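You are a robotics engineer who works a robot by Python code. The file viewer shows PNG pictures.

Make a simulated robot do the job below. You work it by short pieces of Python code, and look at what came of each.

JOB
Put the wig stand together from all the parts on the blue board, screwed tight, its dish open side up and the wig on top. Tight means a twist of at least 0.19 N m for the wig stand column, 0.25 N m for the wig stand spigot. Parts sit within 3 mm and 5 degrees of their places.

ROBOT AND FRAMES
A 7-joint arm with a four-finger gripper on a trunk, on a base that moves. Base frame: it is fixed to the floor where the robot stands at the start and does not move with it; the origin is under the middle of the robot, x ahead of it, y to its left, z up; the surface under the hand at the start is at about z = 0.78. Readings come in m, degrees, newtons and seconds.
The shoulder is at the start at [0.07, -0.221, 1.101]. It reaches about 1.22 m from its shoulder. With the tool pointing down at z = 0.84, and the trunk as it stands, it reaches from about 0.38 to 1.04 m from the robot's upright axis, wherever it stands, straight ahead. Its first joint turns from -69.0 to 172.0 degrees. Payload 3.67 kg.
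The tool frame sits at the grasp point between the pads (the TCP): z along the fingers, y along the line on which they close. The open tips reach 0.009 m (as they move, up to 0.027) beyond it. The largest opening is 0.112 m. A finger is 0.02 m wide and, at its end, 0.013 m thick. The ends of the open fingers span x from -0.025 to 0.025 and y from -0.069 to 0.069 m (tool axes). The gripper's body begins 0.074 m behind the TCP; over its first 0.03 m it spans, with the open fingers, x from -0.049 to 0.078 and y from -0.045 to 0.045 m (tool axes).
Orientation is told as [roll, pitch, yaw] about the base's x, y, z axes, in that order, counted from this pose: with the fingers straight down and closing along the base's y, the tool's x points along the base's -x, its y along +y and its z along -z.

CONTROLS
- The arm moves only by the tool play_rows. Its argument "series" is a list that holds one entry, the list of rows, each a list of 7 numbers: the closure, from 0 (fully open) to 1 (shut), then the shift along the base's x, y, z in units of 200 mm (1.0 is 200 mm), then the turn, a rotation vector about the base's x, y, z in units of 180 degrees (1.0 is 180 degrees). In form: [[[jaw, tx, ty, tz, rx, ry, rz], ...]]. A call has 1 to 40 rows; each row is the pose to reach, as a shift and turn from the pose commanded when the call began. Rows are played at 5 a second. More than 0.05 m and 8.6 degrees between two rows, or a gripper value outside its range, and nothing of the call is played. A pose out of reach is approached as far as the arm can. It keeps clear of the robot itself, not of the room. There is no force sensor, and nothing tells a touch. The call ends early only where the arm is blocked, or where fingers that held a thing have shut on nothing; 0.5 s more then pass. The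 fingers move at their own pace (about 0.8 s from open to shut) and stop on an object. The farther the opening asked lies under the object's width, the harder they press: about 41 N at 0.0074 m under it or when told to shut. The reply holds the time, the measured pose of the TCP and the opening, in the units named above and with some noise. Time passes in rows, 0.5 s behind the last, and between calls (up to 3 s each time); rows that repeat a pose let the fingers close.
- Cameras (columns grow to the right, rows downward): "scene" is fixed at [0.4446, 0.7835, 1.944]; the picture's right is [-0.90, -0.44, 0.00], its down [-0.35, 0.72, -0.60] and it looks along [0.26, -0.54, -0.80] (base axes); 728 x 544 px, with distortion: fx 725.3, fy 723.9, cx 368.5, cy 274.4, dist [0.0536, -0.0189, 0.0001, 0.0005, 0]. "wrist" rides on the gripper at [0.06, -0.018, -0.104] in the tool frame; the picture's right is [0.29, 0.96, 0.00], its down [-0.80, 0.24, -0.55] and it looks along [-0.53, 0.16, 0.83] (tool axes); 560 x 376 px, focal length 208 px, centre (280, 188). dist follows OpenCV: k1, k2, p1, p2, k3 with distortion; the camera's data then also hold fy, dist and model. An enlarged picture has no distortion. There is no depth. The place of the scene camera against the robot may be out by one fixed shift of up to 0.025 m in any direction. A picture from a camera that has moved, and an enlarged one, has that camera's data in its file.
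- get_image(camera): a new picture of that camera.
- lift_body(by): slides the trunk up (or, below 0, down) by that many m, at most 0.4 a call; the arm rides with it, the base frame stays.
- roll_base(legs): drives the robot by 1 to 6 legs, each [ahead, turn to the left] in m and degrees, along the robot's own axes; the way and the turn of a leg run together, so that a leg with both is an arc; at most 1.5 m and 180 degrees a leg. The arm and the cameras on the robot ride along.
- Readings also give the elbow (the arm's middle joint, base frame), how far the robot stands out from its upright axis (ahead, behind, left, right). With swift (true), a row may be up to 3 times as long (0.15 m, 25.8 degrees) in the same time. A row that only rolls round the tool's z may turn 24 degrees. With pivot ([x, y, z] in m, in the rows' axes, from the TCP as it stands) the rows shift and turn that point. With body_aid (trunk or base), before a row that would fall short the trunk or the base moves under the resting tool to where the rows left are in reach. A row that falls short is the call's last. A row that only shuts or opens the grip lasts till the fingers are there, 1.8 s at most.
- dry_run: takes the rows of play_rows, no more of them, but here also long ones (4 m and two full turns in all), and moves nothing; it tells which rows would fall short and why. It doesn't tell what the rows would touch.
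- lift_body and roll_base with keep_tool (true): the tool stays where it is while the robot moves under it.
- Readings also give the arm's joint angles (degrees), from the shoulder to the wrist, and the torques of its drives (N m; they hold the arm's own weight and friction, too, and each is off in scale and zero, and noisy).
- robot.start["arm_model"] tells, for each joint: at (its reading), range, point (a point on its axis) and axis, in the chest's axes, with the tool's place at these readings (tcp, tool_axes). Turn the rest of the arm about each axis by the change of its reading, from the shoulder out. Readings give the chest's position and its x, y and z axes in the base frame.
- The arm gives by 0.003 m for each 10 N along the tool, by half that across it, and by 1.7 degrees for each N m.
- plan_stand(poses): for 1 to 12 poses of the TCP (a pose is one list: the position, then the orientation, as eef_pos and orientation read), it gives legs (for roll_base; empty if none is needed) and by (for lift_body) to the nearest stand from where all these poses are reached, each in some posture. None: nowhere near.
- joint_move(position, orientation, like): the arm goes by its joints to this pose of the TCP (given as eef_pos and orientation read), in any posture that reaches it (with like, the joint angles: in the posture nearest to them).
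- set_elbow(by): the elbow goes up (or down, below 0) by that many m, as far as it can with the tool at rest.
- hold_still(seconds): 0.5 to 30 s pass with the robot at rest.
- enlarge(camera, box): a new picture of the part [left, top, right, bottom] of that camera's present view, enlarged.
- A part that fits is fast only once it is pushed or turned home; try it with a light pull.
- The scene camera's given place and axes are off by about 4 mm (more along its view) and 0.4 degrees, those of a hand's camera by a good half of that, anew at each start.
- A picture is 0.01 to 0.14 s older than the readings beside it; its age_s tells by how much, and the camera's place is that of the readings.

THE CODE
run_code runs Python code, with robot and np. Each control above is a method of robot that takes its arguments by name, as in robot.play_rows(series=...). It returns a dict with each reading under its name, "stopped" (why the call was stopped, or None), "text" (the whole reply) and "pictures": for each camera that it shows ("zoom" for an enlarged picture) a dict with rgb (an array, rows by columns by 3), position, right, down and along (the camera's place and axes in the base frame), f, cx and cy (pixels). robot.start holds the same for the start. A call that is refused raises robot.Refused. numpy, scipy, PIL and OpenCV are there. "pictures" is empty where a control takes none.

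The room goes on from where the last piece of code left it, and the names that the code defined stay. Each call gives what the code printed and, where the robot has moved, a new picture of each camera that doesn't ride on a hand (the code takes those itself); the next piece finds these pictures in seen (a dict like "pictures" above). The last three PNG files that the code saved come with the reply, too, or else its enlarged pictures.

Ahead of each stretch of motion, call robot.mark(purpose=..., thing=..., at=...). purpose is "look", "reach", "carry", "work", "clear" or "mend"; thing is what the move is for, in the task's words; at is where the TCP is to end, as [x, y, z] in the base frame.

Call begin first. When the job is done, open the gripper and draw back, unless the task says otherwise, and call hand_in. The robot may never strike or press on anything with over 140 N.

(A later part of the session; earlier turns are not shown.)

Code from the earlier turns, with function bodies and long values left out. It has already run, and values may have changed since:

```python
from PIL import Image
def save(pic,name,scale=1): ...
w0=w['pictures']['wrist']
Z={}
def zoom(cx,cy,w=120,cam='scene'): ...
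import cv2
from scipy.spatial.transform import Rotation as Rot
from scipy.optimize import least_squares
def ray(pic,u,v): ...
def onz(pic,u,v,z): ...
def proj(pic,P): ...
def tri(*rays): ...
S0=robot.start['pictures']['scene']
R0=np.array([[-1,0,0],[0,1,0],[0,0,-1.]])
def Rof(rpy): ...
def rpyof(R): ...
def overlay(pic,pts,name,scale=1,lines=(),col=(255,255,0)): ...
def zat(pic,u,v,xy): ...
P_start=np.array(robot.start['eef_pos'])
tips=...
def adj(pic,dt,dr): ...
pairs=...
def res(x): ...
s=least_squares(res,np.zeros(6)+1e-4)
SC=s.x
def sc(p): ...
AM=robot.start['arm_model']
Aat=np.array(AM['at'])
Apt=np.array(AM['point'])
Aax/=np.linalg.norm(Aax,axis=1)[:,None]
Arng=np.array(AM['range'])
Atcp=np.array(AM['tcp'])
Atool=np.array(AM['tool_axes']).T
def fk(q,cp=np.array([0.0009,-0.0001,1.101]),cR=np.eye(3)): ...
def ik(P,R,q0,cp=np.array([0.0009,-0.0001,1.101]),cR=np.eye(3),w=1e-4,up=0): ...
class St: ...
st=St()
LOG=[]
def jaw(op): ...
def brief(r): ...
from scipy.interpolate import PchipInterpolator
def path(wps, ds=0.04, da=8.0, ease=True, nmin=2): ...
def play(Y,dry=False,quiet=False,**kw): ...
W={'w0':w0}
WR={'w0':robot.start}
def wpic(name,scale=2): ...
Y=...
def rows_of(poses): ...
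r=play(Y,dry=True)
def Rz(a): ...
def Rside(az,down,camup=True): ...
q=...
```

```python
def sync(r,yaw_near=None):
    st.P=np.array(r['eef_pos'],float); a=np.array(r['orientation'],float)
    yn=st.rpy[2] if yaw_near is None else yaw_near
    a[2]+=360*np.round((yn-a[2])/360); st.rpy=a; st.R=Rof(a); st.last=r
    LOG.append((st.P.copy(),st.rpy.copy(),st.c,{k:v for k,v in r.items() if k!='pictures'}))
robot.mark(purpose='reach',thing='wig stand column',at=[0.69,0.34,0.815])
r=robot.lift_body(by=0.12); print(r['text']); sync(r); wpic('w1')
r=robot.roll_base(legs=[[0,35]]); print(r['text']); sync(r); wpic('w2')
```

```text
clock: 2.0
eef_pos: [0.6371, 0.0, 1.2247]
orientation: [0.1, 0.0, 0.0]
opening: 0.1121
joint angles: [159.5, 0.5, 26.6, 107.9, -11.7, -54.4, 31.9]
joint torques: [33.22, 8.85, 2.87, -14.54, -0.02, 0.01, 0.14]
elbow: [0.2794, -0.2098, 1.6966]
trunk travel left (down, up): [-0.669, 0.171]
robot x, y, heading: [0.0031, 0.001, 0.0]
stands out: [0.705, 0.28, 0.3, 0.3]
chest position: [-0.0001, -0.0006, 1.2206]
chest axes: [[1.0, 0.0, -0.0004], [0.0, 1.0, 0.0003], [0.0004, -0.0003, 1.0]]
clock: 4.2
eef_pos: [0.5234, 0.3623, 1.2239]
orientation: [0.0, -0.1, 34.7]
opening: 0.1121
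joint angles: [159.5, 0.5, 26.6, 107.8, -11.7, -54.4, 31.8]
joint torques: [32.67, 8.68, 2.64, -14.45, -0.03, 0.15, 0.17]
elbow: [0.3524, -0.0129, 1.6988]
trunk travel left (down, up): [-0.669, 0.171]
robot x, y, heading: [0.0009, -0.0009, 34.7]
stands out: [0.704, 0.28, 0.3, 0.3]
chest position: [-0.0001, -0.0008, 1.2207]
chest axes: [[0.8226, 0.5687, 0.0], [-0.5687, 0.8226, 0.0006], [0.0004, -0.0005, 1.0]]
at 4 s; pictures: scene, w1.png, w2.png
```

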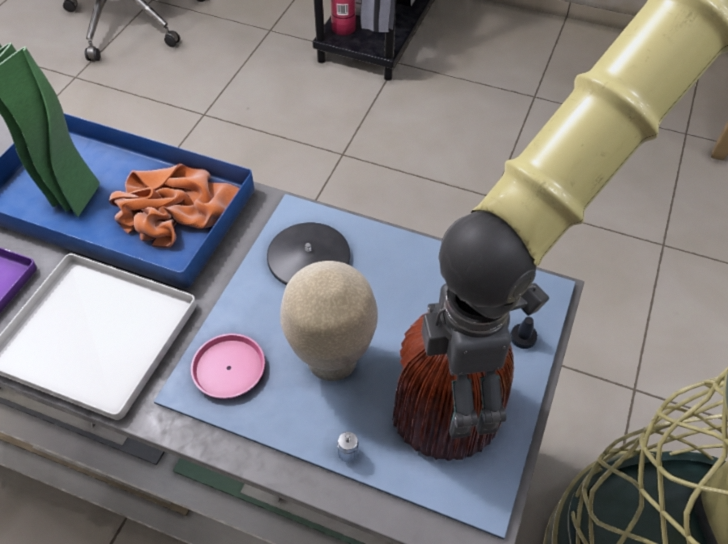

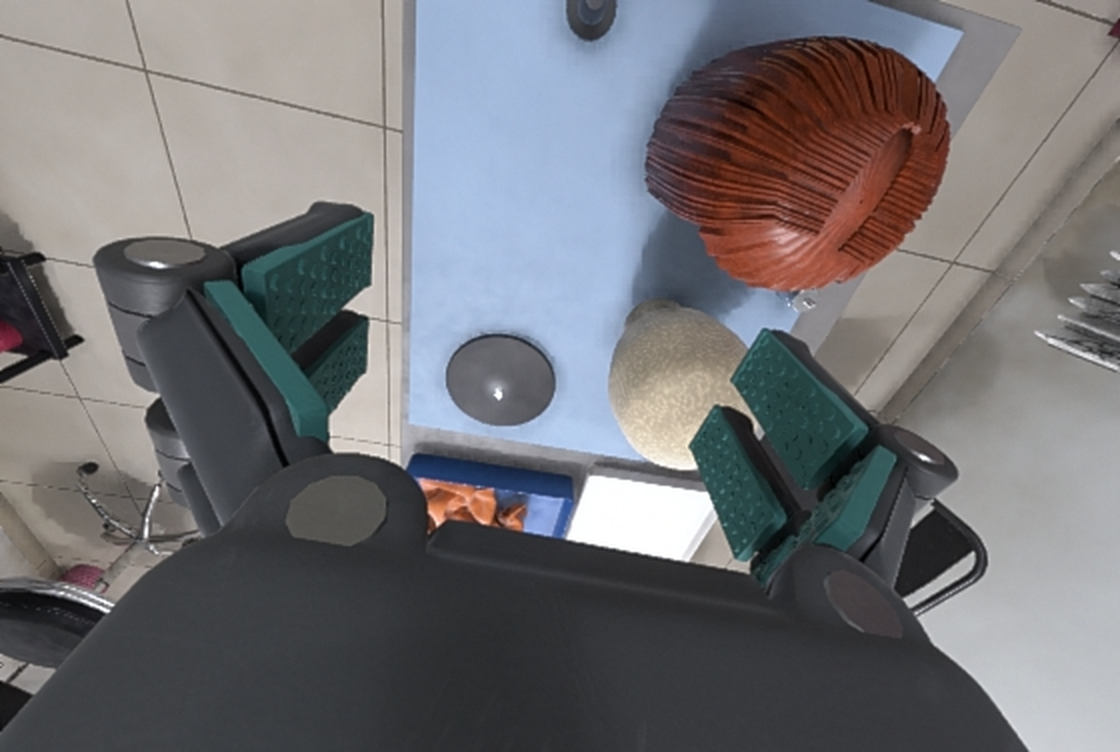

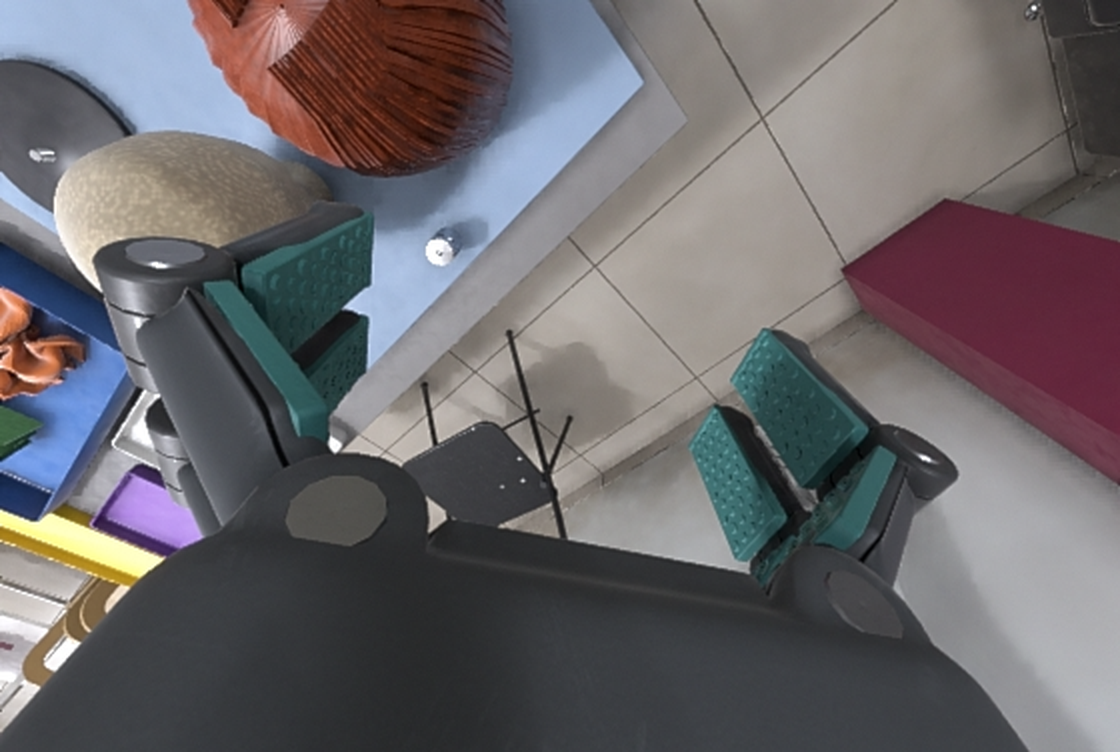

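```python
import time
def mosaic(name,n=4):
    t=time.time(); base=robot.get_image(camera='wrist')['pictures']['wrist']
    H,Wd=376,560; out=np.zeros((H*n,Wd*n,3),np.uint8); ps=[]
    for i in range(n):
        for j in range(n):
            if i==n-1 and 0<j<n-1: continue
            z=robot.enlarge(camera='wrist',box=[j*Wd//n,i*H//n,(j+1)*Wd//n,(i+1)*H//n])['pictures']['zoom']
            out[i*H:(i+1)*H,j*Wd:(j+1)*Wd]=z['rgb']; ps.append((z['position'],z['f'],z['cx']+j*Wd,z['cy']+i*H))
    m=dict(base); m.update(rgb=out,f=ps[0][1],cx=ps[0][2],cy=ps[0][3]); M[name]=m; MR[name]=(st.P.copy(),st.rpy.copy(),st.last)
    print('mosaic',name,round(time.time()-t,1),'s',np.std([p[0] for p in ps],0),ps[0][1:],ps[-1][1:])
    return m
M={};MR={}
m=mosaic('m2')
def crop(pic,u,v,w,h=None,scale=1):
    h=h or w; x0=int(round(u-w/2));y0=int(round(v-h/2))
    im=Image.fromarray(pic['rgb']).crop((x0,y0,x0+w,y0+h)).resize((int(w*scale),int(h*scale)),Image.LANCZOS)
    q=dict(pic); q.update(rgb=np.array(im),f=pic['f']*scale,cx=(pic['cx']-x0)*scale,cy=(pic['cy']-y0)*scale)
    if 'fy' in q: q['fy']=pic['fy']*scale
    return q
def cropP(pic,P,w,h=None,scale=1): return crop(pic,*proj(pic,np.array(P)),w,h,scale)
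def sheet(pics,name,cols=3):
    h=max(p['rgb'].shape[0] for p in pics);w=max(p['rgb'].shape[1] for p in pics);rows=(len(pics)+cols-1)//cols
    out=np.zeros((rows*h,cols*w,3),np.uint8)
    for i,p in enumerate(pics):
        a=p['rgb']; out[i//cols*h:i//cols*h+a.shape[0],i%cols*w:i%cols*w+a.shape[1]]=a
    Image.fromarray(out).save(name)
F={'col':(0.6895,0.345,0.852),'stud':(0.9522,0.0005,0.8266),'crown':(0.5717,0.1901,1.034),'c3':(0.4015,0.3553,0.7842)}
C=[cropP(m,p,100,100,4) for p in F.values()]; sheet(C,'s.png',2)
```

```text
mosaic m2 7.0 s [0. 0. 0.] (829.9, 1120.0, 752.0) (829.9, 1120.0, 752.0)
at 4 s; pictures: s.png
```

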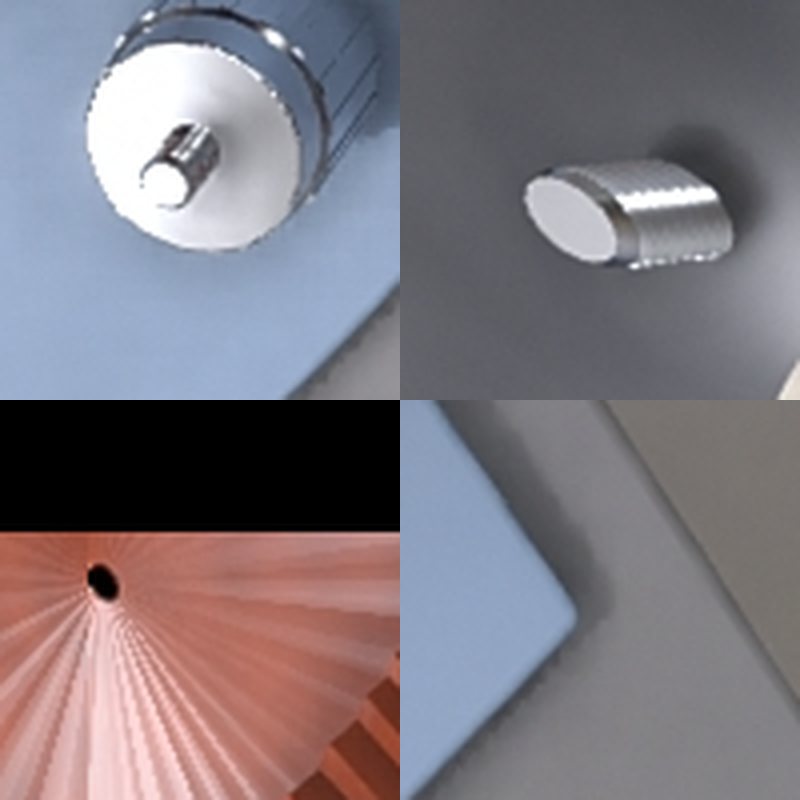

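```python
OBS=[]
def ob(pt,view,pic,u,v,px=1.5):
    q={k:v_ for k,v_ in pic.items() if k!='rgb'}; OBS.append((pt,view,q,u,v,px))
ob('stud','S',Z['base'],356.5,232,1.5);ob('crown','S',Z['crown'],595/1.5,360.5/1.5);ob('c3','S',Z['rb'],143,527,1.5);ob('col','S',Z['col'],361.5,211.5)
ob('stud','w0',Z['w_base'],269.5,252,0.8);ob('crown','w0',Z['w_crown'],372,169.8,0.8);ob('c3','w0',w0,544,4,1.0)
ob('c3','w1',W['w1'],481,15.5,0.8);ob('stud','w1',W['w1'],249,198,0.8)
ob('col','m2',C[0],163,185,3);ob('stud','m2',C[1],171,220,3);ob('crown','m2',C[2],103,182,3);ob('c3','m2',C[3],179,220,4)
CAM_R=None
def toolR(pic):
    # tool axes from the camera's given axes
    return np.stack([pic['right'],pic['down'],pic['along']],1)@CT.T
CT=Rof(robot.start['orientation']).T@np.stack([w0['right'],w0['down'],w0['along']],1)
CT2=Rof(st.last['orientation']).T@np.stack([m['right'],m['down'],m['along']],1)
print(CT,CT2,Rof(st.last['orientation']).T@(m['position']-st.last['eef_pos']),R0.T@(w0['position']-P_start),R0.T@(W['w1']['position']-WR['w1']['eef_pos']))
U,_,Vt=np.linalg.svd(CT+CT2); CT=U@Vt
WC=np.zeros(6); VN={}
def wc(pic,view=None,x=None,n=None):
    x=WC if x is None else x; T=toolR(pic)
    n=VN.get(view,np.zeros(6)) if n is None else n
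    return adj(pic,T@x[:3]+n[:3],T@x[3:]+n[3:])
PT={k:np.array(v) for k,v in F.items()}
EXTRA=[]
def bundle(verbose=True):
    global SC,WC
    names=sorted({o[0] for o in OBS}); views=sorted({o[1] for o in OBS}-{'S'})
    def un(x):
        x=x*1e-3
        return x[:6],x[6:12],dict(zip(names,x[12:12+3*len(names)].reshape(-1,3))),dict(zip(views,x[12+3*len(names):].reshape(-1,6)))
    def f(x):
        s,w_,pt,vn=un(x); r=[]
        for p,vw,pic,u,v,px in OBS:
            q=adj(pic,s[:3],s[3:]) if vw=='S' else wc(pic,x=w_,n=vn[vw])
            r+=list((proj(q,pt[p])-[u,v])/px)
        for t,uv in tips: r+=list((proj(adj(Z['grip'],s[:3],s[3:]),P_start+R0@np.array(t))-np.array(uv)/1.5)/12)
        r+=list(s[:3]/0.015)+list(s[3:]/np.radians(0.4))+list(w_[:3]/0.002)+list(w_[3:]/np.radians(0.25))
        for v in vn.values(): r+=list(v[:3]/0.0004)+list(v[3:]/np.radians(0.05))
        for e in EXTRA: r+=list(np.atleast_1d(e(pt,w_)))
        return np.array(r)
    x0=np.r_[SC,WC,np.concatenate([PT[n] for n in names]),np.zeros(6*len(views))]*1e3
    s=least_squares(f,x0); SC,WC,pt,vn=un(s.x); PT.update(pt); VN.update(vn)
    sd=np.sqrt(np.diag(np.linalg.pinv(s.jac.T@s.jac)))
    if verbose:
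        print('SC',SC*1e3,'\nWC',WC*1e3,'sd',sd[6:12].round(2),'cost',s.cost)
        for i,n in enumerate(names): print(n,pt[n],'sd mm',sd[12+3*i:15+3*i].round(2))
        print([(o[0],o[1],s.fun[2*i:2*i+2].round(1).tolist()) for i,o in enumerate(OBS) if np.abs(s.fun[2*i:2*i+2]).max()>1.5])
bundle()
```

```text
[[ 0.2881 -0.798  -0.5292]
 [ 0.9576  0.2406  0.1585]
 [ 0.0008 -0.5525  0.8336]] [[ 0.2884 -0.7987 -0.5282]
 [ 0.9575  0.2402  0.1596]
 [-0.0006 -0.5518  0.834 ]] [ 0.06   -0.0201 -0.1054] [ 0.0604 -0.0182 -0.1021] [ 0.0617 -0.0188 -0.1032]
SC [  2.758  -16.0731  21.8735   4.6284   6.4003   0.7989] 
WC [ 0.2705  1.9755  1.3638 -3.7582  0.9599  1.8091] sd [1.35 1.46 1.74 2.   3.03 2.61] cost 5.266357501541592
c3 [0.4023 0.3583 0.7859] sd mm [1.83 1.67 3.53]
col [0.6879 0.3423 0.8536] sd mm [2.42 1.81 3.03]
crown [0.572  0.1895 1.0362] sd mm [1.46 1.4  1.91]
stud [0.951  0.003  0.8263] sd mm [2.92 2.3  2.55]
[]
at 4 s; pictures: none, as the robot has not moved
```

```python
st.rpy[:2]=0; st.R=Rof(st.rpy); st.P=np.array([0.5228,0.3622,1.2245])
Y=path([((0.66,0.35,1.15),(0,0,160),jaw(0.09)),((0.688,0.343,1.04),(0,0,198),jaw(0.08))])
r=play(Y,dry=True)
if 'every row' in r['text']:
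    r=play(Y); wpic('w3'); mosaic('m3')
    print(W['w3']['position']-st.R@np.array([0.06,-0.018,-0.104]))
```

```text
22 rows; every row is in reach
t 9.1 pos [0.687, 0.3434, 1.0419] ori [0.1, -0.1, -161.9] open 0.0812 stop None
  q [124.1, 27.4, 46.9, 99.7, -61.2, -63.1, -110.0] tau [46.6, -3.96, 14.19, -8.27, -0.2, 0.16, 0.19] elbow [0.6417, -0.0909, 1.4616] chest [0.0003, -0.0005, 1.2205]
mosaic m3 6.3 s [0. 0. 0.] (829.9, 1120.0, 752.0) (829.9, 1120.0, 752.0)
[0.6894 0.3437 1.0375]
at 9 s; pictures: scene, w3.png
```

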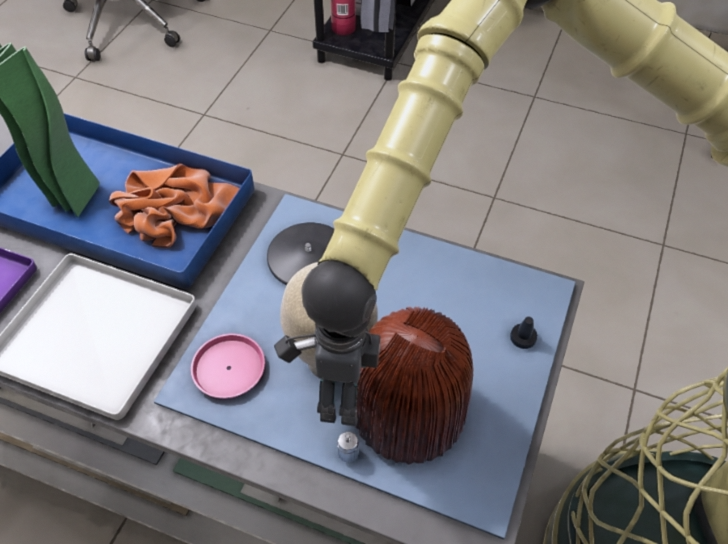

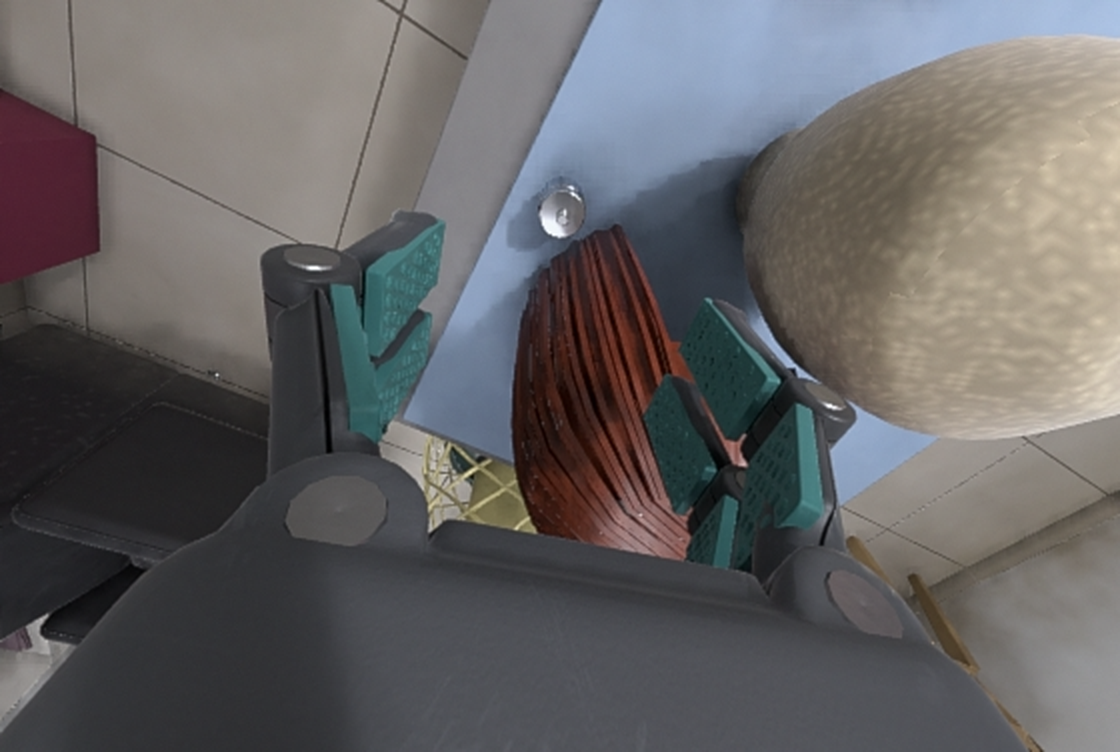

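```python
Z['wig2']=zoom(410,385,240); Z['crown2']=zoom(415,345,122); Z['col2']=zoom(348,445,100)
save(Z['wig2'],'a.png',1.5); save(Z['crown2'],'b.png',1.5)
save(crop(M['m3'],1250,750,900,800,1.2),'c.png')
print(proj(sc(Z['col2']),PT['col']))
```

```text
[361.5501 211.5688]
at 9 s; pictures: a.png, b.png, c.png
```

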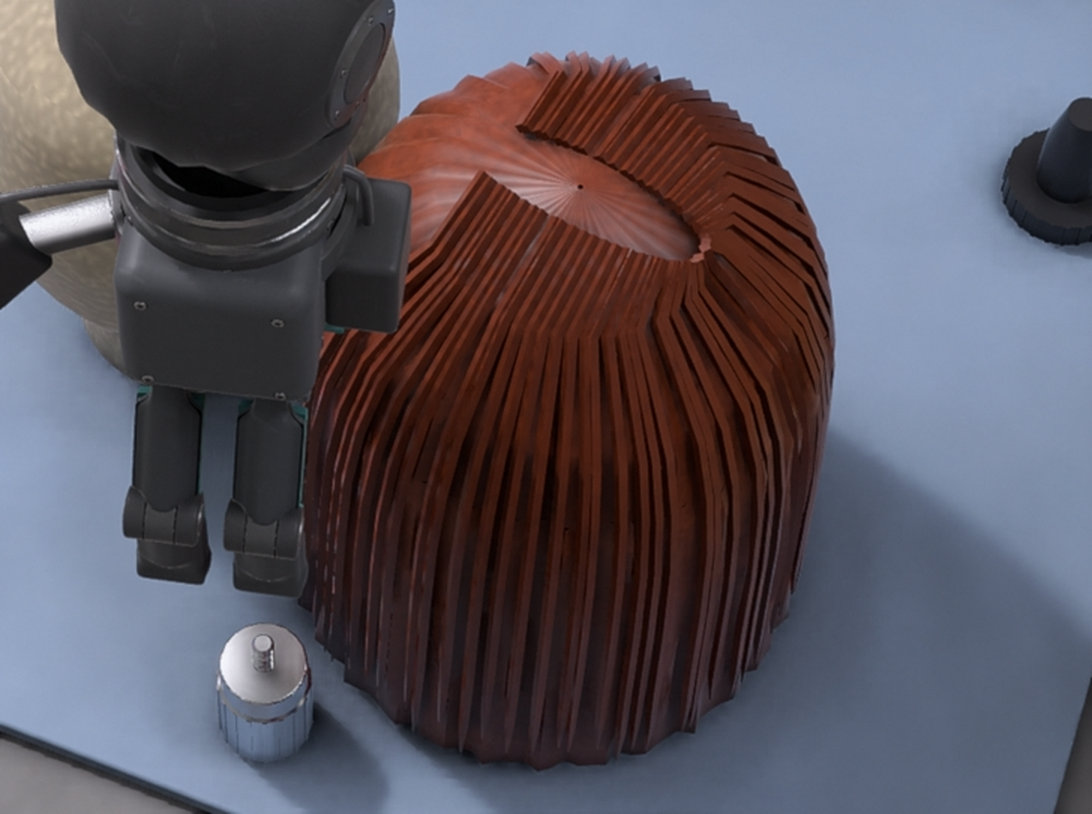

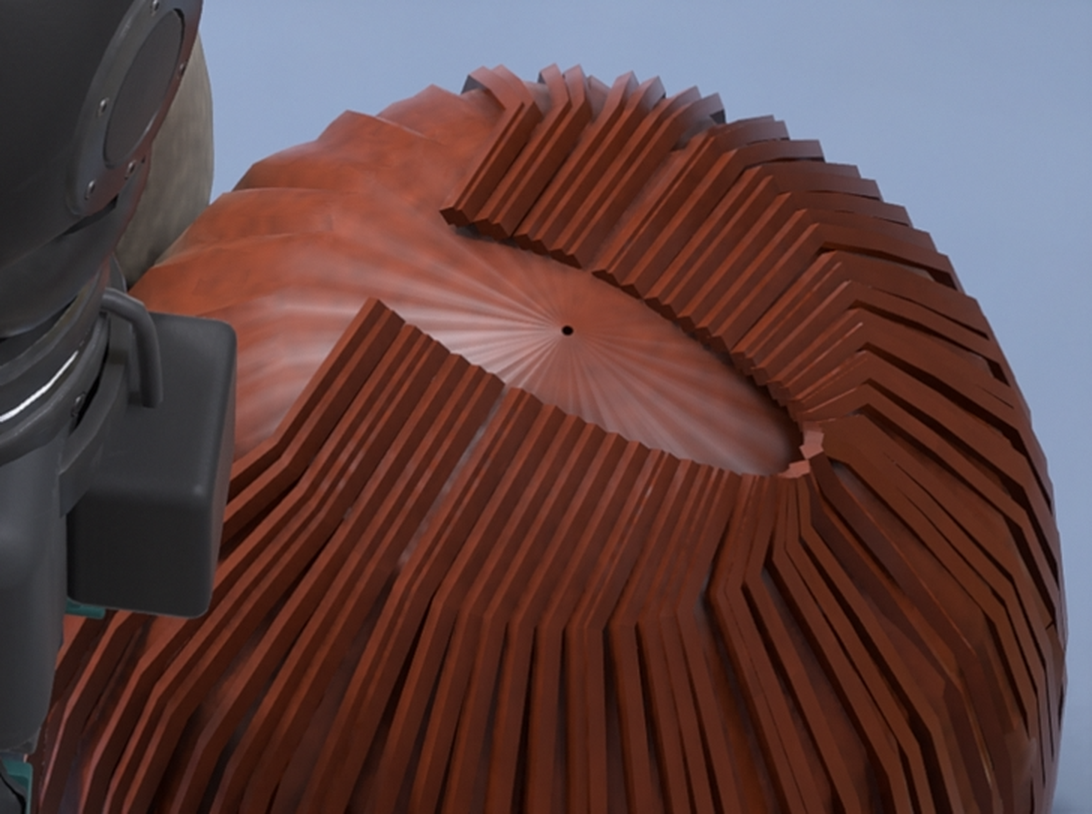

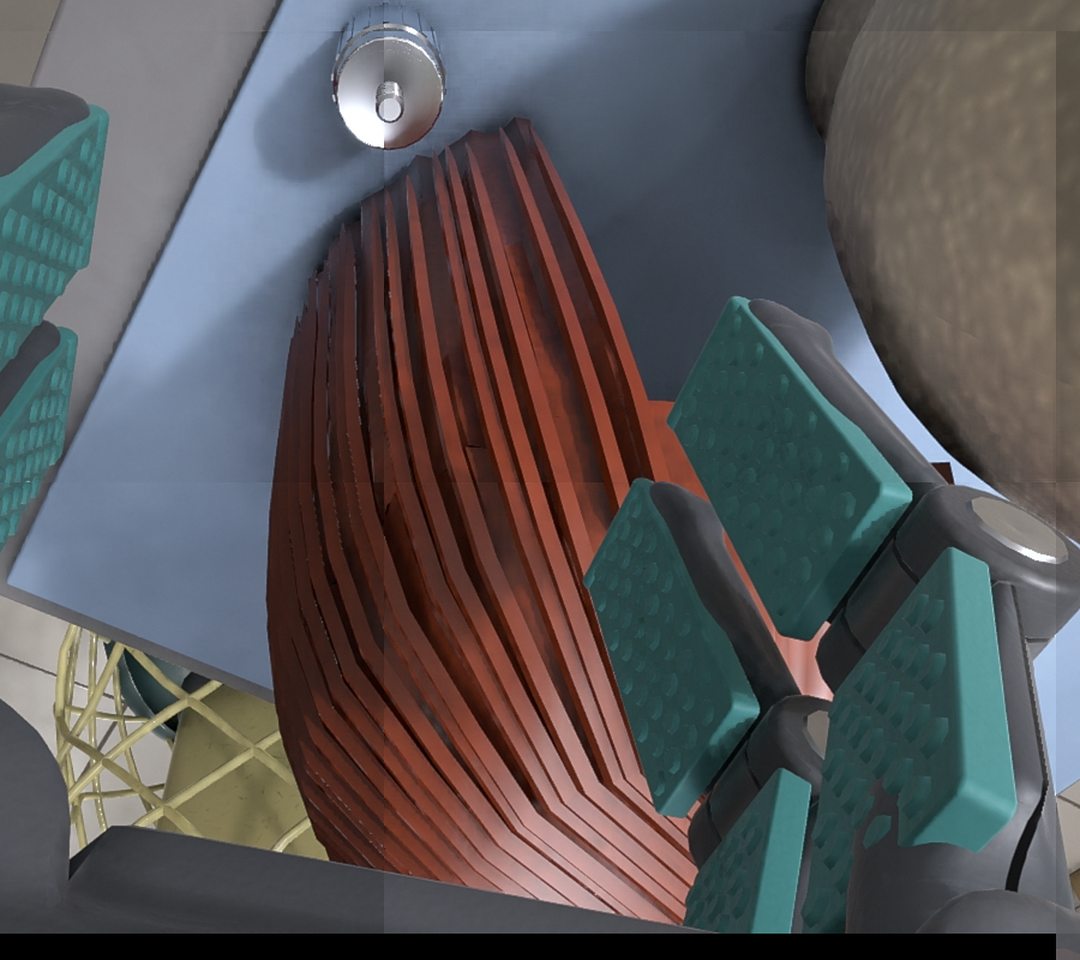

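```python
CAMT=np.array([0.06,-0.018,-0.104])
def repose(pic,P,R):
    q=dict(pic); q['position']=P+R@CAMT; A=R@CT; q['right'],q['down'],q['along']=A[:,0],A[:,1],A[:,2]; return q
def best(pic,Pc,rpyc,rd,wcmd=2.0):
    T=toolR(pic); Rm=Rot.from_matrix([T,Rof(rd['orientation']),Rof(rpyc)]).mean([1,1,wcmd/2]).as_matrix()
    P=(np.array(pic['position'])-T@CAMT+np.array(rd['eef_pos'])+wcmd*np.array(Pc))/(2+wcmd)
    return P,Rm
def fixm(name):
    M[name+'_raw']={k:v for k,v in M[name].items() if k!='rgb'}
    P,Rm=best(M[name],*MR[name]); M[name]=repose(M[name],P,Rm); return P,rpyof(Rm)
print(fixm('m3'))
c=crop(M['m3'],1250,750,900,800,1.2)
ob('col','m3',c,390,107,1.5); ob('c3','m3',c,7,582,2)
bundle()
ZT=0.785
cr1=PT['crown']; cr2=onz(sc(Z['crown2']),567/1.5,330.5/1.5,cr1[2]); print('crown2',cr2,cr2-cr1)
m3c=wc(c,'m3')
b=[onz(m3c,*uv,ZT)-cr2 for uv in [(528,119),(515,118),(470,130),(417,156),(366,195)]]
b+=[onz(sc(Z['wig2']),u/1.5,v/1.5,ZT)-cr2 for u,v in [(302,603),(316,640),(345,681),(391,721),(433,752),(484,763),(540,770),(598,765),(645,754),(695,733),(733,700),(757,671),(790,617)]]
b+=[onz(wc(Z['w_wig'],'w0'),u,v,ZT)-cr1 for u,v in [(33,215),(30,200),(32,176),(35,150),(45,125),(59,97),(80,68),(104,41)]]
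for p in b: print(p[:2],np.hypot(*p[:2]).round(4),np.degrees(np.arctan2(p[1],p[0])).round())
print('col rel',PT['col']-cr2,np.linalg.norm((PT['col']-cr2)[:2]))
save(crop(M['m3'],1840,480,800,900,1.0),'c.png')
save(crop(M['m2'],600,300,1200,600,1.0),'d.png')
```

```text
(array([0.688 , 0.3431, 1.04  ]), array([   0.0946,   -0.1723, -161.9185]))
SC [  4.1028 -18.3339  17.75     3.0336   6.3477  -1.1876] 
WC [ 1.0207  0.1093  2.0961 -3.1684  1.2799  4.6765] sd [0.91 0.67 1.66 1.57 1.88 1.64] cost 7.161086260649863
c3 [0.403  0.3558 0.7861] sd mm [0.98 0.68 2.4 ]
col [0.6876 0.3394 0.8544] sd mm [0.52 0.48 2.49]
crown [0.5719 0.1872 1.0357] sd mm [0.62 0.42 1.72]
stud [ 0.9496 -0.0002  0.8263] sd mm [1.42 0.88 2.31]
[]
crown2 [0.6272 0.2216 1.0357] [0.0553 0.0344 0.    ]
[0.0713 0.0664] 0.0974 43.0
[0.069  0.0703] 0.0985 46.0
[0.057  0.0807] 0.0988 55.0
[0.0392 0.0908] 0.0989 67.0
[0.0175 0.0978] 0.0994 80.0
[0.0694 0.07  ] 0.0985 45.0
[0.0579 0.0812] 0.0997 55.0
[0.0407 0.0912] 0.0999 66.0
[0.0183 0.0979] 0.0996 79.0
[-0.0009  0.1019] 0.1019 91.0
[-0.0197  0.0975] 0.0995 101.0
[-0.0395  0.0909] 0.0991 114.0
[-0.0581  0.0797] 0.0986 126.0
[-0.0721  0.0681] 0.0992 137.0
[-0.0857  0.0524] 0.1004 149.0
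[-0.0936  0.0341] 0.0996 160.0
[-0.0974  0.0194] 0.0993 169.0
[-0.1005 -0.0065] 0.1008 -176.0
[ 0.0585 -0.0772] 0.0969 -53.0
[ 0.0486 -0.0844] 0.0974 -60.0
[ 0.0318 -0.0903] 0.0958 -71.0
[ 0.0143 -0.0958] 0.0969 -81.0
[-0.0031 -0.0957] 0.0957 -92.0
[-0.0222 -0.0936] 0.0962 -103.0
[-0.0423 -0.0871] 0.0968 -116.0
[-0.0609 -0.0783] 0.0992 -128.0
col rel [ 0.0604  0.1177 -0.1813] 0.13232726430215827
at 9 s; pictures: c.png, d.png
```

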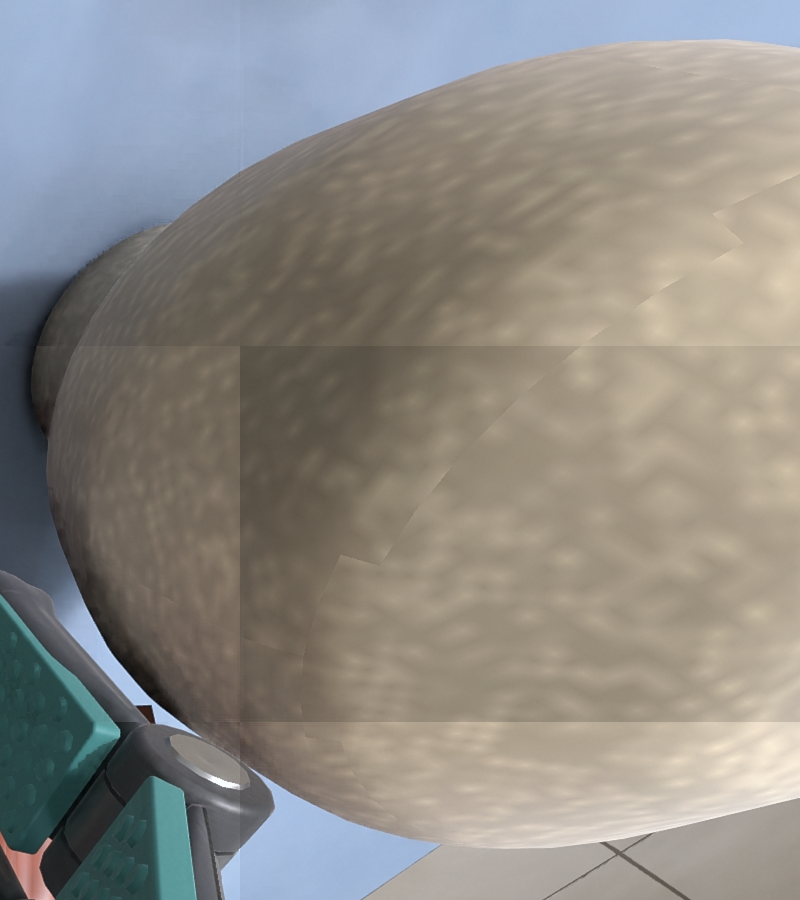

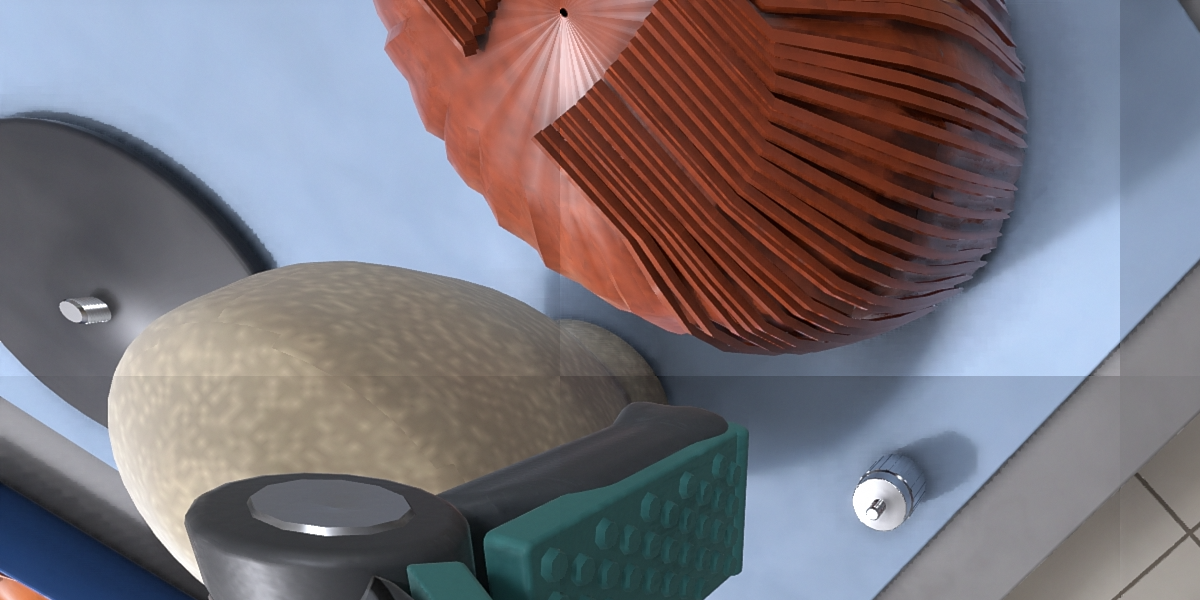

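```python
from scipy import ndimage as ni
def circ(c,r,z,n=72,a0=0,a1=360):
    a=np.radians(np.linspace(a0,a1,n)); return np.stack([c[0]+r*np.cos(a),c[1]+r*np.sin(a),np.full(n,z)],1)
def prof(pic,pts,c,zs):
    # upper bound of radius per height from outline points
    out=[]
    rr=[ray(pic,*p) for p in pts]; O=np.array([r[0] for r in rr]);D=np.array([r[1] for r in rr])
    for z in zs:
        Q=O+D*((z-O[:,2])/D[:,2])[:,None]; out.append(np.linalg.norm(Q[:,:2]-np.array(c)[:2],axis=1).min())
    return np.array(out)
def dens(p,n=10):
    p=np.array(p,float); return np.concatenate([np.linspace(p[i],p[i+1],n) for i in range(len(p)-1)])
def redmask(pic):
    a=pic['rgb'].astype(float); m=(a[...,0]>a[...,2]*0.95)&(a[...,0]>a[...,1]*1.25)|(a.max(-1)<28)
    m=ni.binary_closing(m,iterations=2); l,n=ni.label(m); m=l==(np.argmax(np.bincount(l.ravel())[1:])+1); return ni.binary_fill_holes(m)
def contour(m):
    cs,_=cv2.findContours(m.astype(np.uint8),cv2.RETR_EXTERNAL,cv2.CHAIN_APPROX_NONE); return max(cs,key=len)[:,0,:]+0.5
zs=np.arange(0.785,1.06,0.01)
a=prof(sc(Z['wig']),contour(redmask(Z['wig']))[::3],cr1,zs)
b=prof(wc(W['w1'],'w1'),contour(redmask(W['w1'])),cr1,zs)
c3_=prof(m3c,dens([(315,275),(297,318),(283,380),(272,480),(266,595),(273,700),(283,755),(305,815),(328,858)]),cr2,zs)
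hS=dens([(330,455),(290,438),(262,422),(235,386),(210,340),(193,298),(186,258),(191,208),(204,158),(222,123),(250,95),(285,73),(325,61),(363,57),(405,62),(445,77),(480,101),(505,130),(523,168),(536,215),(541,258),(535,300),(520,342),(497,388),(470,420),(440,440),(400,453)])
h3=wc(crop(M['m3'],1840,480,800,900,1.0),'m3'); h3p=dens([(798,47),(725,39),(630,42),(560,51),(500,65),(400,103),(300,141),(240,172),(175,222),(125,277),(90,328),(62,385),(48,440),(48,490),(60,550),(85,608),(120,662),(165,708),(255,774),(340,818),(420,840),(490,848),(570,847),(660,833),(798,797)])
h2=wc(crop(M['m2'],600,300,1200,600,1.0),'m2'); h2p=dens([(185,565),(150,522),(120,470),(108,425),(109,385),(124,348),(160,314),(215,287),(275,267),(320,261),(365,263),(430,277),(500,297),(555,318),(600,355)])
zz=np.arange(0.93,1.0,0.01)
def hp(c,zs): 
    return [prof(sc(Z['head']),hS[hS[:,0]<363],c,zs),prof(sc(Z['head']),hS[hS[:,0]>363],c,zs),prof(h2,h2p,c,zs)],[prof(h3,h3p[h3p[:,1]<470],c,zs),prof(h3,h3p[h3p[:,1]>470],c,zs)]
s=least_squares(lambda c:np.r_[hp(c,zz)[0][0]-hp(c,zz)[0][1],hp(c,zz)[0][0]-hp(c,zz)[0][2]],[0.797,0.19],diff_step=1e-3); hc1=s.x
ref=hp(hc1,zz)[0][0]
s=least_squares(lambda c:np.r_[hp(c,zz)[1][0]-ref,hp(c,zz)[1][1]-ref],[0.797,0.19],diff_step=1e-3); hc2=s.x
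print('head before',hc1,'now',hc2)
print(np.c_[zs,a,b,c3_,np.array(hp(hc1,zs)[0]).T,np.array(hp(hc2,zs)[1]).T])
cc=PT['col']
L=[circ(cc,0.0178,ZT),circ(cc,0.0178,0.826),circ(cc,0.016,0.837),circ(cc,0.004,0.837),circ(cc,0.003,0.8544)]
overlay(sc(Z['col']),[],'a.png',1.5,L)
overlay(cropP(wc(M['m3'],'m3'),cc,200,200,4),[],'b.png',1,L)
```

```text
head before [0.7962 0.1904] now [0.7951 0.1952]
[[0.785  0.088  0.0611 0.0985 0.0314 0.0241 0.0282 0.0213 0.0544]
 [0.795  0.0895 0.0638 0.0995 0.035  0.0291 0.0322 0.0261 0.0537]
 [0.805  0.0894 0.0663 0.1004 0.039  0.0343 0.0367 0.0309 0.0536]
 [0.815  0.0889 0.0685 0.101  0.0434 0.0396 0.0415 0.0356 0.054 ]
 [0.825  0.0883 0.0708 0.1012 0.048  0.0449 0.0465 0.0403 0.055 ]
 [0.835  0.0877 0.0731 0.1014 0.0527 0.0502 0.0516 0.0451 0.0565]
 [0.845  0.0868 0.0737 0.1011 0.0573 0.0555 0.0566 0.0498 0.0584]
 [0.855  0.0854 0.0739 0.1008 0.062  0.0608 0.0615 0.0546 0.0608]
 [0.865  0.0837 0.074  0.1005 0.0667 0.0661 0.0647 0.0593 0.0635]
 [0.875  0.0824 0.0742 0.1002 0.071  0.0704 0.0676 0.064  0.0666]
 [0.885  0.0814 0.0746 0.1    0.0732 0.0727 0.0702 0.0687 0.07  ]
 [0.895  0.0807 0.0751 0.0994 0.0749 0.075  0.0727 0.0717 0.073 ]
 [0.905  0.0805 0.0759 0.0988 0.0767 0.0772 0.0753 0.0736 0.0757]
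 [0.915  0.0806 0.0769 0.0981 0.0784 0.0789 0.0775 0.0754 0.0776]
 [0.925  0.0811 0.0781 0.0975 0.0796 0.0806 0.0796 0.0773 0.079 ]
 [0.935  0.0819 0.0795 0.0967 0.0807 0.0812 0.0811 0.0792 0.08  ]
 [0.945  0.083  0.0811 0.0953 0.081  0.0806 0.081  0.0794 0.08  ]
 [0.955  0.0843 0.0829 0.0939 0.0796 0.0795 0.0796 0.0785 0.0792]
 [0.965  0.0851 0.0848 0.0923 0.0782 0.0778 0.078  0.0767 0.0779]
 [0.975  0.0839 0.0831 0.0897 0.0759 0.0762 0.0758 0.0759 0.0764]
 [0.985  0.0799 0.0801 0.0859 0.0735 0.0736 0.0735 0.0766 0.0741]
 [0.995  0.0735 0.0755 0.0811 0.0698 0.0691 0.0694 0.0787 0.0709]
 [1.005  0.0667 0.0694 0.0777 0.0621 0.062  0.0594 0.0821 0.0651]
 [1.015  0.06   0.0623 0.0767 0.0544 0.0545 0.0475 0.0867 0.0545]
 [1.025  0.0532 0.0537 0.0783 0.0468 0.0471 0.0354 0.0923 0.0401]
 [1.035  0.0465 0.0451 0.0822 0.0391 0.0396 0.0233 0.0987 0.0269]
 [1.045  0.0398 0.0365 0.0882 0.0314 0.0321 0.0111 0.1058 0.0237]
 [1.055  0.0333 0.0279 0.0959 0.0238 0.0247 0.001  0.1135 0.0336]]
at 9 s; pictures: a.png, b.png
```

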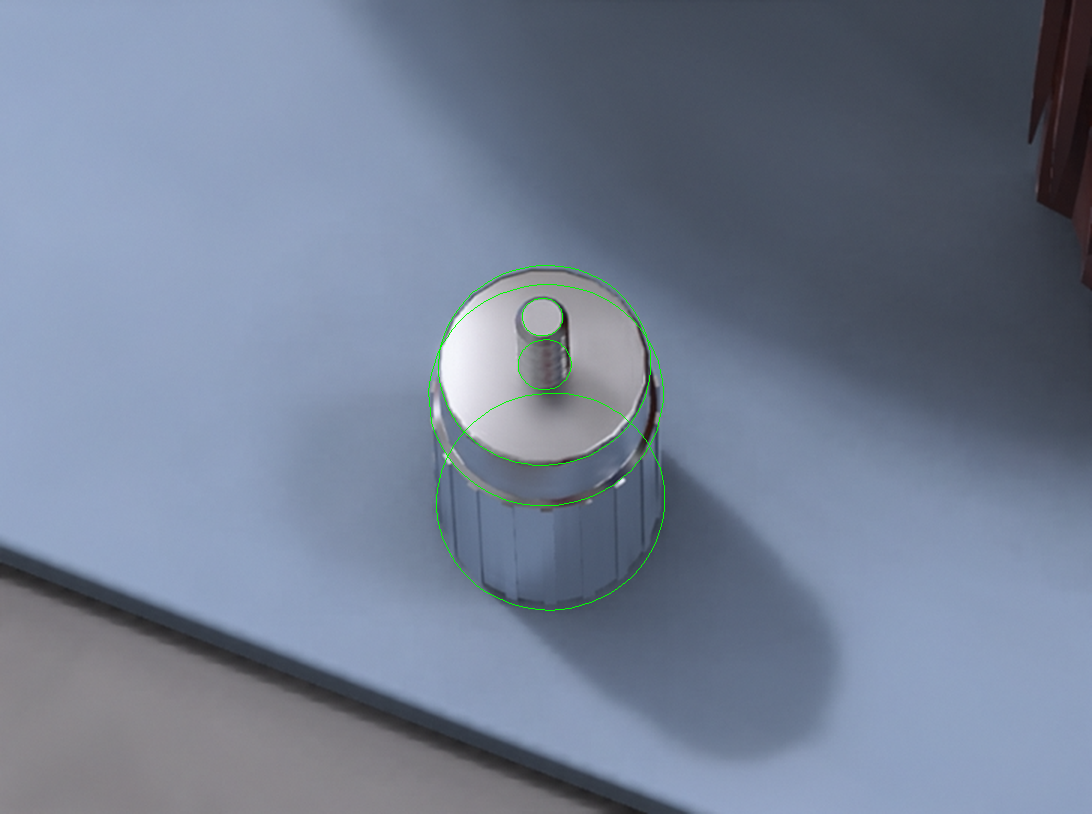

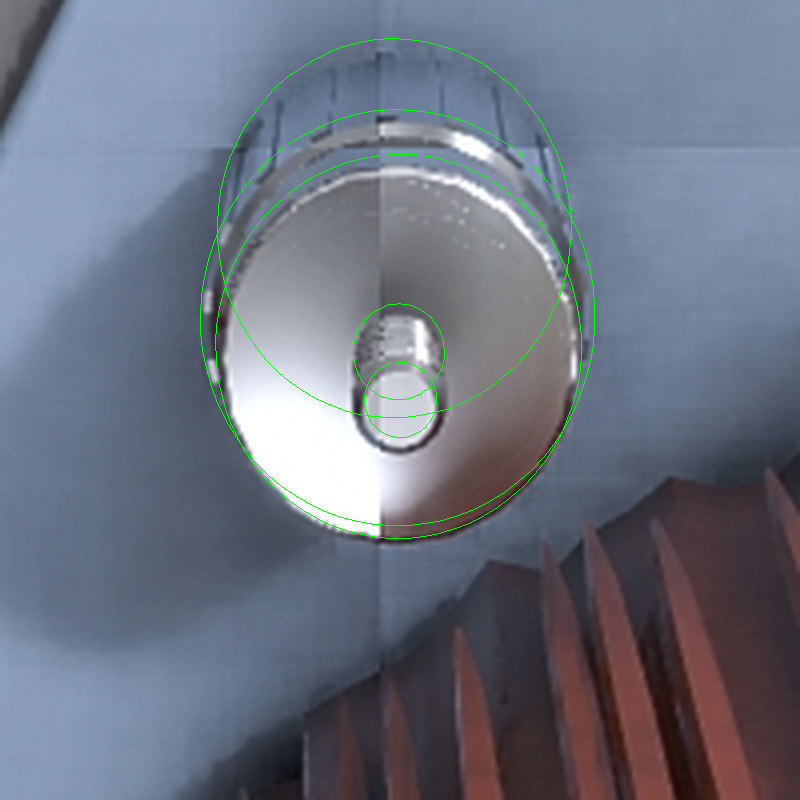

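```python
colxy=PT['col'][:2].copy(); A_col=np.array([0,-16,243.]); Rg=Rof(A_col)
out=np.array([np.cos(np.radians(63)),np.sin(np.radians(63)),0])
Pg=np.r_[colxy,0.818]+0.001*out-0.009*Rg[:,2]
robot.mark(purpose='reach',thing='wig stand column',at=Pg.round(4).tolist())
Y=path([(Pg-0.115*Rg[:,2],(0,-15,240),jaw(0.065)),(Pg-0.07*Rg[:,2],A_col,jaw(0.062))],ds=0.03)
r=play(Y,dry=True)
if 'every row' in r['text']:
    r=play(Y); wpic('w4'); mosaic('m4'); print(fixm('m4'),st.P)
    c4=cropP(M['m4'],PT['col']-[0,0,0.02],300,300,3); overlay(wc(c4),[],'b.png',1,L)
```

```text
9 rows; every row is in reach
t 11.3 pos [0.6984, 0.3601, 0.8941] ori [-0.2, -15.9, -117.1] open 0.0622 stop None
  q [106.5, 21.3, 50.4, 85.2, -62.2, -74.2, -158.4] tau [53.65, -0.71, 14.71, -5.76, 0.1, -0.37, 0.14] elbow [0.6722, -0.0019, 1.337] chest [-0.0001, -0.0002, 1.2205]
mosaic m4 7.8 s [0. 0. 0.] (829.9, 1120.0, 752.0) (829.9, 1120.0, 752.0)
(array([0.6985, 0.3599, 0.8938]), array([  -0.1121,  -15.987 , -117.0259])) [0.6979 0.3597 0.8939]
at 11 s; pictures: scene, w4.png, b.png
```

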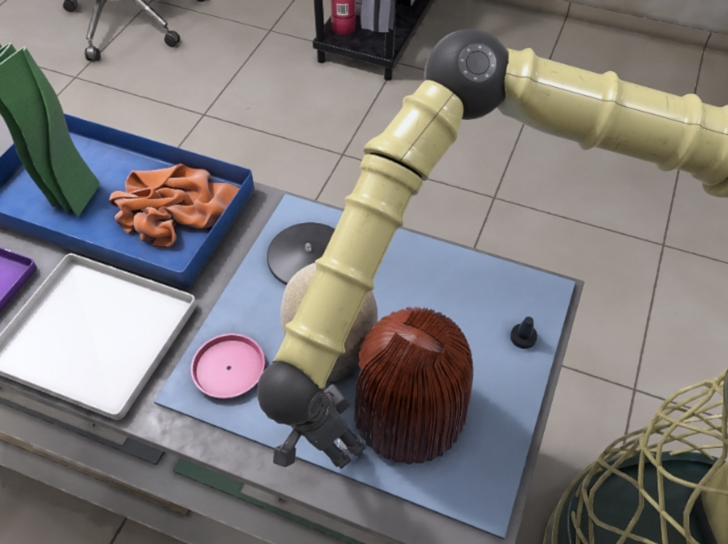

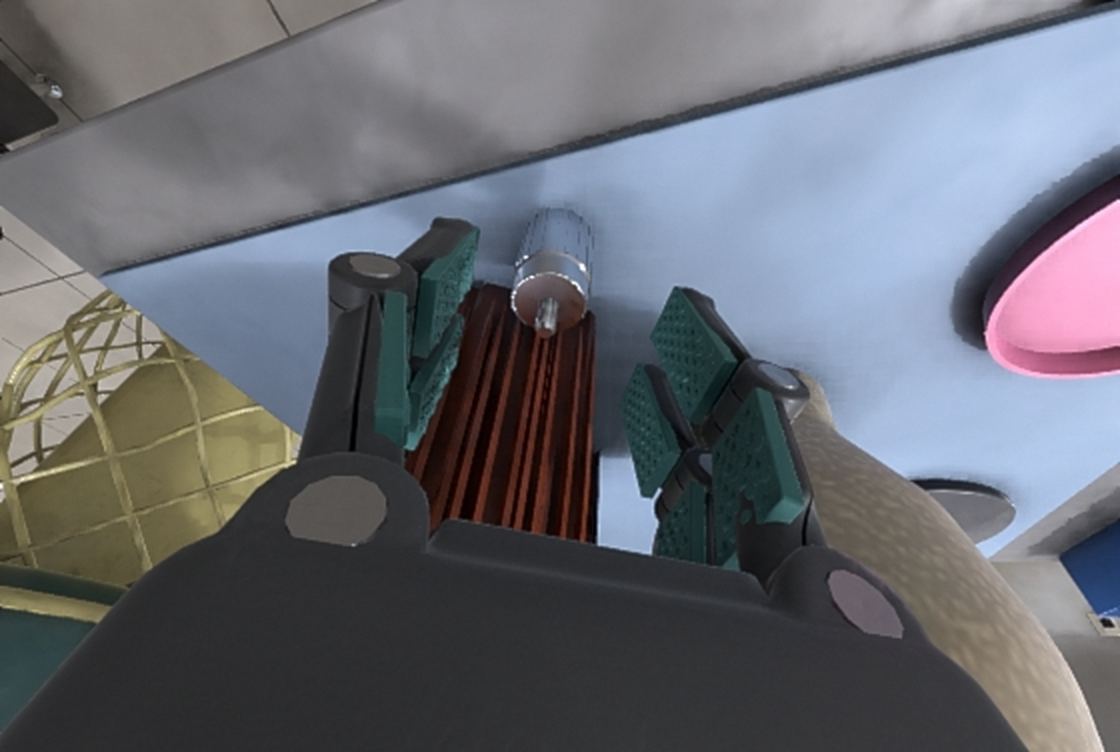

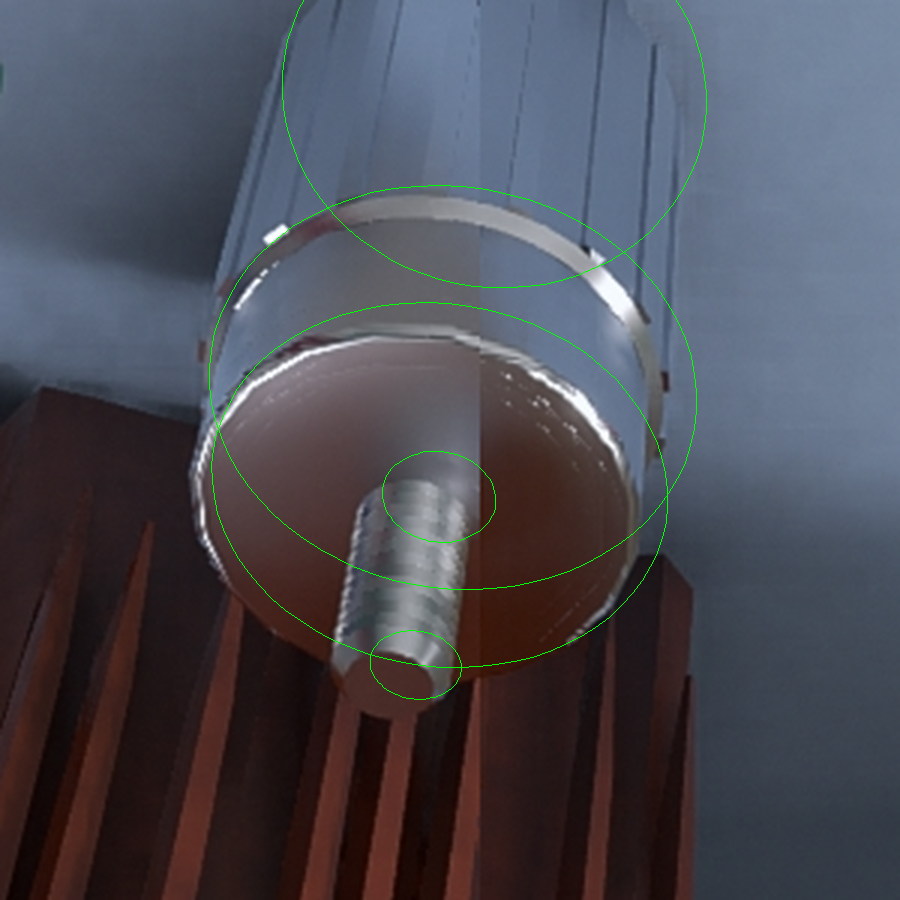

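```python
ob('col','m4',c4,388,685,3)
CC=[]
for mname,uvs in [('m2',[(372,213),(366,316),(765,330),(732,381),(716,406),(690,446)]),('m4',[(479,229),(462,316),(678,287),(651,335),(641,364),(623,400)])]:
    for u,v in uvs: CC.append(crop(M[mname],u*2,v*2,60,60,5))
sheet(CC,'s.png',4)
```

```text
at 11 s; pictures: s.png
```

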